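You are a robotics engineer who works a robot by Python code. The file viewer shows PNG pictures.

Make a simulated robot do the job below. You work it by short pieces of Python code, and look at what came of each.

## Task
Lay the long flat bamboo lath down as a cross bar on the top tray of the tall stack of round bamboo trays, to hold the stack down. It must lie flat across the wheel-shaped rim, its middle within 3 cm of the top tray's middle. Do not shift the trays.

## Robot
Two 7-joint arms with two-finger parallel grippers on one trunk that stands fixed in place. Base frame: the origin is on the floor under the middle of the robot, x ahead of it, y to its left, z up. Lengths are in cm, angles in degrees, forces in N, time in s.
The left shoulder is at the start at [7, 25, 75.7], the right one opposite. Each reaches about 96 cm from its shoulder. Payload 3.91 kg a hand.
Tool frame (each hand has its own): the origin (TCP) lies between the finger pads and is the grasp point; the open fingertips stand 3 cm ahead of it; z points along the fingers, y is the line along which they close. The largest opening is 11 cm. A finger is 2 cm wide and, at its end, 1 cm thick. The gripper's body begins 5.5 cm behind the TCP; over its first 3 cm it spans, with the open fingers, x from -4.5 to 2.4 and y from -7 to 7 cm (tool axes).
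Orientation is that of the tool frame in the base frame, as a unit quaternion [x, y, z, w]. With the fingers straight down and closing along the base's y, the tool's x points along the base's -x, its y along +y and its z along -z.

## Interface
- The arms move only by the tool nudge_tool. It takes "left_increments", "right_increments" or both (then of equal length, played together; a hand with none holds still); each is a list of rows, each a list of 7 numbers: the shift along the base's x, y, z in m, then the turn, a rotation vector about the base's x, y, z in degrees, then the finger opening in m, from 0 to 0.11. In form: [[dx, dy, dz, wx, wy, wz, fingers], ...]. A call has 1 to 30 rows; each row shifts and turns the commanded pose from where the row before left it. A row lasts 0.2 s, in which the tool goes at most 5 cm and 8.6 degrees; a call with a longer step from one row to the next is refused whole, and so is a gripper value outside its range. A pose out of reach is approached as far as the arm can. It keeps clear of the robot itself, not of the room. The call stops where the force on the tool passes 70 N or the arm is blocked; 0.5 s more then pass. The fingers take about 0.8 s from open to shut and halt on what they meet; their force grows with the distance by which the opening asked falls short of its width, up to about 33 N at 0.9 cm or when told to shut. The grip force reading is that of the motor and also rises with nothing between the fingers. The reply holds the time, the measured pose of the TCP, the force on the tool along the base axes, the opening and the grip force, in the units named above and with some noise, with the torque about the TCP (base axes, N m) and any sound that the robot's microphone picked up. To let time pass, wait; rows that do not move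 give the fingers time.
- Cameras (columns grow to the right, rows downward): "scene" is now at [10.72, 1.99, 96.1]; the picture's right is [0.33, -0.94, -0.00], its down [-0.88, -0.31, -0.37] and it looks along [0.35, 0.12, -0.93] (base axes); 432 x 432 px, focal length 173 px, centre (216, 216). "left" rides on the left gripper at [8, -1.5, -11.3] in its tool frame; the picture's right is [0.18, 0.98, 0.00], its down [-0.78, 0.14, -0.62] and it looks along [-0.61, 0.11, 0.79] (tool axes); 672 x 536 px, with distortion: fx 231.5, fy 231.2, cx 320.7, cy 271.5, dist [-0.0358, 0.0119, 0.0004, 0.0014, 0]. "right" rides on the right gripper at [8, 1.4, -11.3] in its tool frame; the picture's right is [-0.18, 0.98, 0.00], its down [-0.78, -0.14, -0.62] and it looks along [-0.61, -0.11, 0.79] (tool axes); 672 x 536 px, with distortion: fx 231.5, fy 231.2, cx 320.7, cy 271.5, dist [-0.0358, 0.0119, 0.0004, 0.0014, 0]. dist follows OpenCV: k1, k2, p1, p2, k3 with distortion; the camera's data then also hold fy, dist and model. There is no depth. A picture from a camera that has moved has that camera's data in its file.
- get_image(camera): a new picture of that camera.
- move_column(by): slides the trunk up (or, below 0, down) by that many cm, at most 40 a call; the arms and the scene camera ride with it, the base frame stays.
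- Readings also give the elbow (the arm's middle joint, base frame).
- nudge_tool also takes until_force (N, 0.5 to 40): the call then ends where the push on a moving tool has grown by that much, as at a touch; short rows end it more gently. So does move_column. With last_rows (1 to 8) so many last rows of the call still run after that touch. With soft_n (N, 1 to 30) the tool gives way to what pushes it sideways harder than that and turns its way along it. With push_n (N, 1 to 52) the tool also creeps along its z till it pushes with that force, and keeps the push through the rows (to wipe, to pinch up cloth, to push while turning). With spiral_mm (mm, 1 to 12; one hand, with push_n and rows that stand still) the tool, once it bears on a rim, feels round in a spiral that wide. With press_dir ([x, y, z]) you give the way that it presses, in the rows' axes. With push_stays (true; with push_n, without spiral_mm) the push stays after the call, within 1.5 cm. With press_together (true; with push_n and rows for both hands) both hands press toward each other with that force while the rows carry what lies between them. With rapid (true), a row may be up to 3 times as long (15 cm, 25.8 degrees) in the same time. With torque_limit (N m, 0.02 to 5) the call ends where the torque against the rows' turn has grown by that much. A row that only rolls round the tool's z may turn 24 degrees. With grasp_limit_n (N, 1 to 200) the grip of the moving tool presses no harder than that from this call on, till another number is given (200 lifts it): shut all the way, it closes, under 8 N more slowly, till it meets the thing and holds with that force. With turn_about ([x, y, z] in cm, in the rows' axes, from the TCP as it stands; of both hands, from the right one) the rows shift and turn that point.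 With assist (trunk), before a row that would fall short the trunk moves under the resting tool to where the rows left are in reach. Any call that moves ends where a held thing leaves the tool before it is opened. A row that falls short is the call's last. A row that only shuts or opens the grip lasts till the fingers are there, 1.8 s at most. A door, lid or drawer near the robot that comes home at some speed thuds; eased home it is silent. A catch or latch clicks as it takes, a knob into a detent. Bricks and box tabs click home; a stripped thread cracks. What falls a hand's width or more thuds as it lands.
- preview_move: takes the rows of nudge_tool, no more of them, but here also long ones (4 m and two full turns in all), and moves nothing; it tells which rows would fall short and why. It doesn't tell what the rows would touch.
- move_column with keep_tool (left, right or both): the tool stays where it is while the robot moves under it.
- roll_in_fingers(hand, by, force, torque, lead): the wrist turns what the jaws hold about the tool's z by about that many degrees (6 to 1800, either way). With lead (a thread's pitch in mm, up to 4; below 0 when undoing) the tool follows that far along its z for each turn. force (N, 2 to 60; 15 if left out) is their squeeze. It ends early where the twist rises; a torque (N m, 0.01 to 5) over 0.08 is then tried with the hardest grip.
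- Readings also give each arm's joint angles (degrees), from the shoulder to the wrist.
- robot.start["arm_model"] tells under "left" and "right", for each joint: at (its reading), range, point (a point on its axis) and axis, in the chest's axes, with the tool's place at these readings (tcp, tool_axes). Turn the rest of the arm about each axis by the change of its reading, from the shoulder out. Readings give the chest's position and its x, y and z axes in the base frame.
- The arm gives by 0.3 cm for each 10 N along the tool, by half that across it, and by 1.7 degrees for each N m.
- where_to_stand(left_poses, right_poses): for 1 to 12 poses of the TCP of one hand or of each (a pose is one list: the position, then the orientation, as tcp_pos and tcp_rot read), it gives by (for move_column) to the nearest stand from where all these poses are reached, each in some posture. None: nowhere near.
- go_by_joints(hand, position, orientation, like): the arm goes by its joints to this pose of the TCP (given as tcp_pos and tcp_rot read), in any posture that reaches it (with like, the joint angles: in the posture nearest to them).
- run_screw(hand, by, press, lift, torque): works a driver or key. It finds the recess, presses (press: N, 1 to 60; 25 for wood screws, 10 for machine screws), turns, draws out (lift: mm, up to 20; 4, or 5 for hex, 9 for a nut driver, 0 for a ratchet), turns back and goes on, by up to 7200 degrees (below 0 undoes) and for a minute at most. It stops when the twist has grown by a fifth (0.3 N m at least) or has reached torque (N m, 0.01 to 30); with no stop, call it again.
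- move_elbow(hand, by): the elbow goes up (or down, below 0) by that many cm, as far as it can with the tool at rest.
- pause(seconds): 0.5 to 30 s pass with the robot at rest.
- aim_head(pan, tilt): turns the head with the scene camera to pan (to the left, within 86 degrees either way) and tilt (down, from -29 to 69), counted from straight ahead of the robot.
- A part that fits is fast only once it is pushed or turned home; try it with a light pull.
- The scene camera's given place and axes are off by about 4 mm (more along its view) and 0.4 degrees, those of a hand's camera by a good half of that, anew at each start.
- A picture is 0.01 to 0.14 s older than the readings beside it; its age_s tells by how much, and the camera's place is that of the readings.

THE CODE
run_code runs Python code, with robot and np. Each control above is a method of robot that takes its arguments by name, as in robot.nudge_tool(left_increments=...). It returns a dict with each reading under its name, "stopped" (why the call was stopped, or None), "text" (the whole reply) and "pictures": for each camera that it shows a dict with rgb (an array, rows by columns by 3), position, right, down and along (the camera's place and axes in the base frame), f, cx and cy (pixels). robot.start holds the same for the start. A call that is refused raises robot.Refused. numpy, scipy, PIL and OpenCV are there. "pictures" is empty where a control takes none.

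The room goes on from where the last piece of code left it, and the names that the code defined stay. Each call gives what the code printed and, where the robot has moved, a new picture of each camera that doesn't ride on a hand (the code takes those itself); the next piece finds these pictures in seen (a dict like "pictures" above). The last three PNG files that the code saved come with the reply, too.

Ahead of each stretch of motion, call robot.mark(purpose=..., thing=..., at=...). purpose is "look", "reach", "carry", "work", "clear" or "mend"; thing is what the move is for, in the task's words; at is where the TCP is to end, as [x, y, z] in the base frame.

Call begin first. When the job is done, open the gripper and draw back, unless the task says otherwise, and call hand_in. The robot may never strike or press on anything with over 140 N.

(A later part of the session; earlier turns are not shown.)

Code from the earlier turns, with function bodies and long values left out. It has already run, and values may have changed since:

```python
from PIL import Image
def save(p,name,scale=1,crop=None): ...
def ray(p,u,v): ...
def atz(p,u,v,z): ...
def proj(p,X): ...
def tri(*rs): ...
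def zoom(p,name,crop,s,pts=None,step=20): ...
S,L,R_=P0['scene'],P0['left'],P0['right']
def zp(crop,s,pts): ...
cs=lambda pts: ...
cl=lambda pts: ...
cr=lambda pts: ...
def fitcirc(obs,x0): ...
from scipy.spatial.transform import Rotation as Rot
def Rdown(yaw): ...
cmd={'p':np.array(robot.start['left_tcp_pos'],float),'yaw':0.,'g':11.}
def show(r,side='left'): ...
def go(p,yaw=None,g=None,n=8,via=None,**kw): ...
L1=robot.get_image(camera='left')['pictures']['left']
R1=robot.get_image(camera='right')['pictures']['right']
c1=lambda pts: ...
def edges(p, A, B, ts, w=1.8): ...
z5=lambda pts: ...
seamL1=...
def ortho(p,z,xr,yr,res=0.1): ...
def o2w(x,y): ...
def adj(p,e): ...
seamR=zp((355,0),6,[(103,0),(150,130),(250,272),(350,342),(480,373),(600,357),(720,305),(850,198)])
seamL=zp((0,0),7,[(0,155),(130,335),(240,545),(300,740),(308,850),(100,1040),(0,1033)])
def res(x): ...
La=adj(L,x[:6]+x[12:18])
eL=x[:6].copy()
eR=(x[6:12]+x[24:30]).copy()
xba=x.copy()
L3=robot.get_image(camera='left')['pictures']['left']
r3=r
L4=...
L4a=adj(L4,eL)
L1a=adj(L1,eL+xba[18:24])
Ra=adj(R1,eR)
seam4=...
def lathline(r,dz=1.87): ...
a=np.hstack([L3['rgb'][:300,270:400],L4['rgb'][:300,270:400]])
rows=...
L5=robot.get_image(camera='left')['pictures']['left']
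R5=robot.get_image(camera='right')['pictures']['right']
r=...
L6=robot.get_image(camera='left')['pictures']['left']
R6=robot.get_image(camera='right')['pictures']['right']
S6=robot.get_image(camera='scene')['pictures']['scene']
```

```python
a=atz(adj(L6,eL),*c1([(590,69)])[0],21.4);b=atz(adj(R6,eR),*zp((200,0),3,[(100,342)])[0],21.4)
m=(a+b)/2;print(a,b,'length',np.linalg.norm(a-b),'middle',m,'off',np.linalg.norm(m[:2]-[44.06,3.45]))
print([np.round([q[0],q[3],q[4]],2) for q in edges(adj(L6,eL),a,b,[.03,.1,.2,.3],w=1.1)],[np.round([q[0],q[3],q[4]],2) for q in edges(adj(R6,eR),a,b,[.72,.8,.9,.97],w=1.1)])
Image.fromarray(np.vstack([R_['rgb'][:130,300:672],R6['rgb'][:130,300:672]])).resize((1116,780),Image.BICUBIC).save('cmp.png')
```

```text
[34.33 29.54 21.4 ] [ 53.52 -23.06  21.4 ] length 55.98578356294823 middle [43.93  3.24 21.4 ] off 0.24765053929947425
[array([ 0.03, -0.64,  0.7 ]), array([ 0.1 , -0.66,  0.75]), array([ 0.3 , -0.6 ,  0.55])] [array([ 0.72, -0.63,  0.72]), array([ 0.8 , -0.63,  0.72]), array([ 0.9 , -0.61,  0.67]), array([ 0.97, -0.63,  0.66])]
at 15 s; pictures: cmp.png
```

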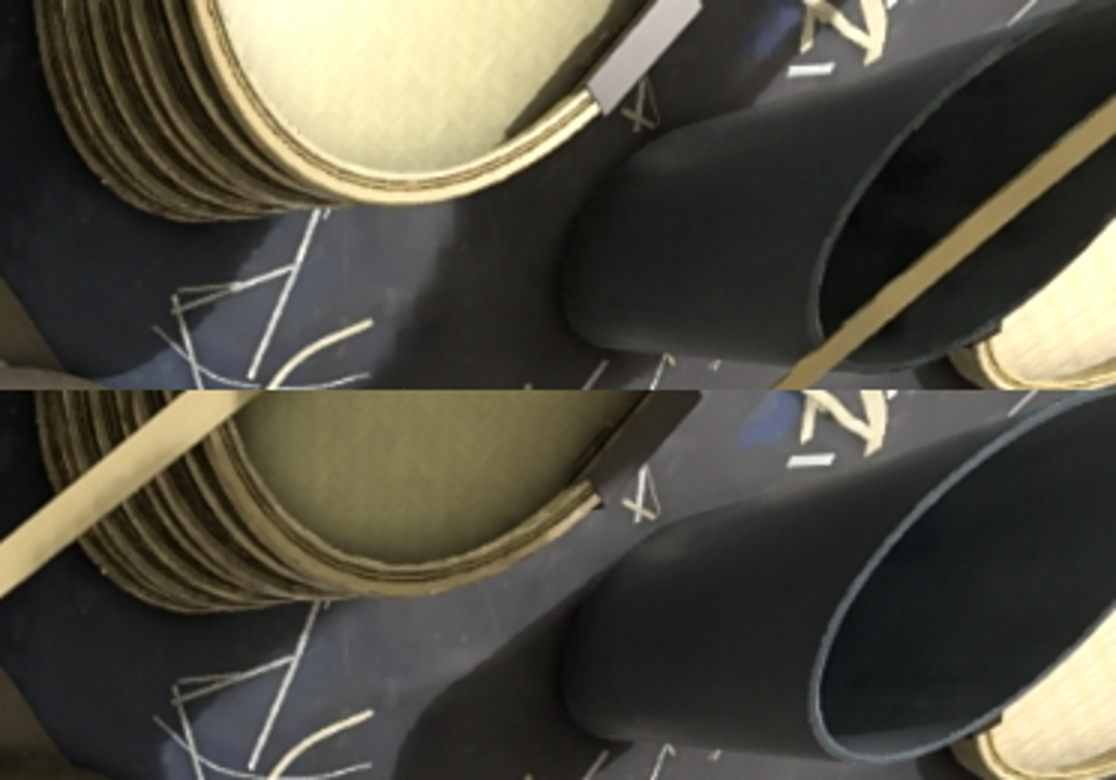

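Request:
hand_in()

```text
Handed in.
```

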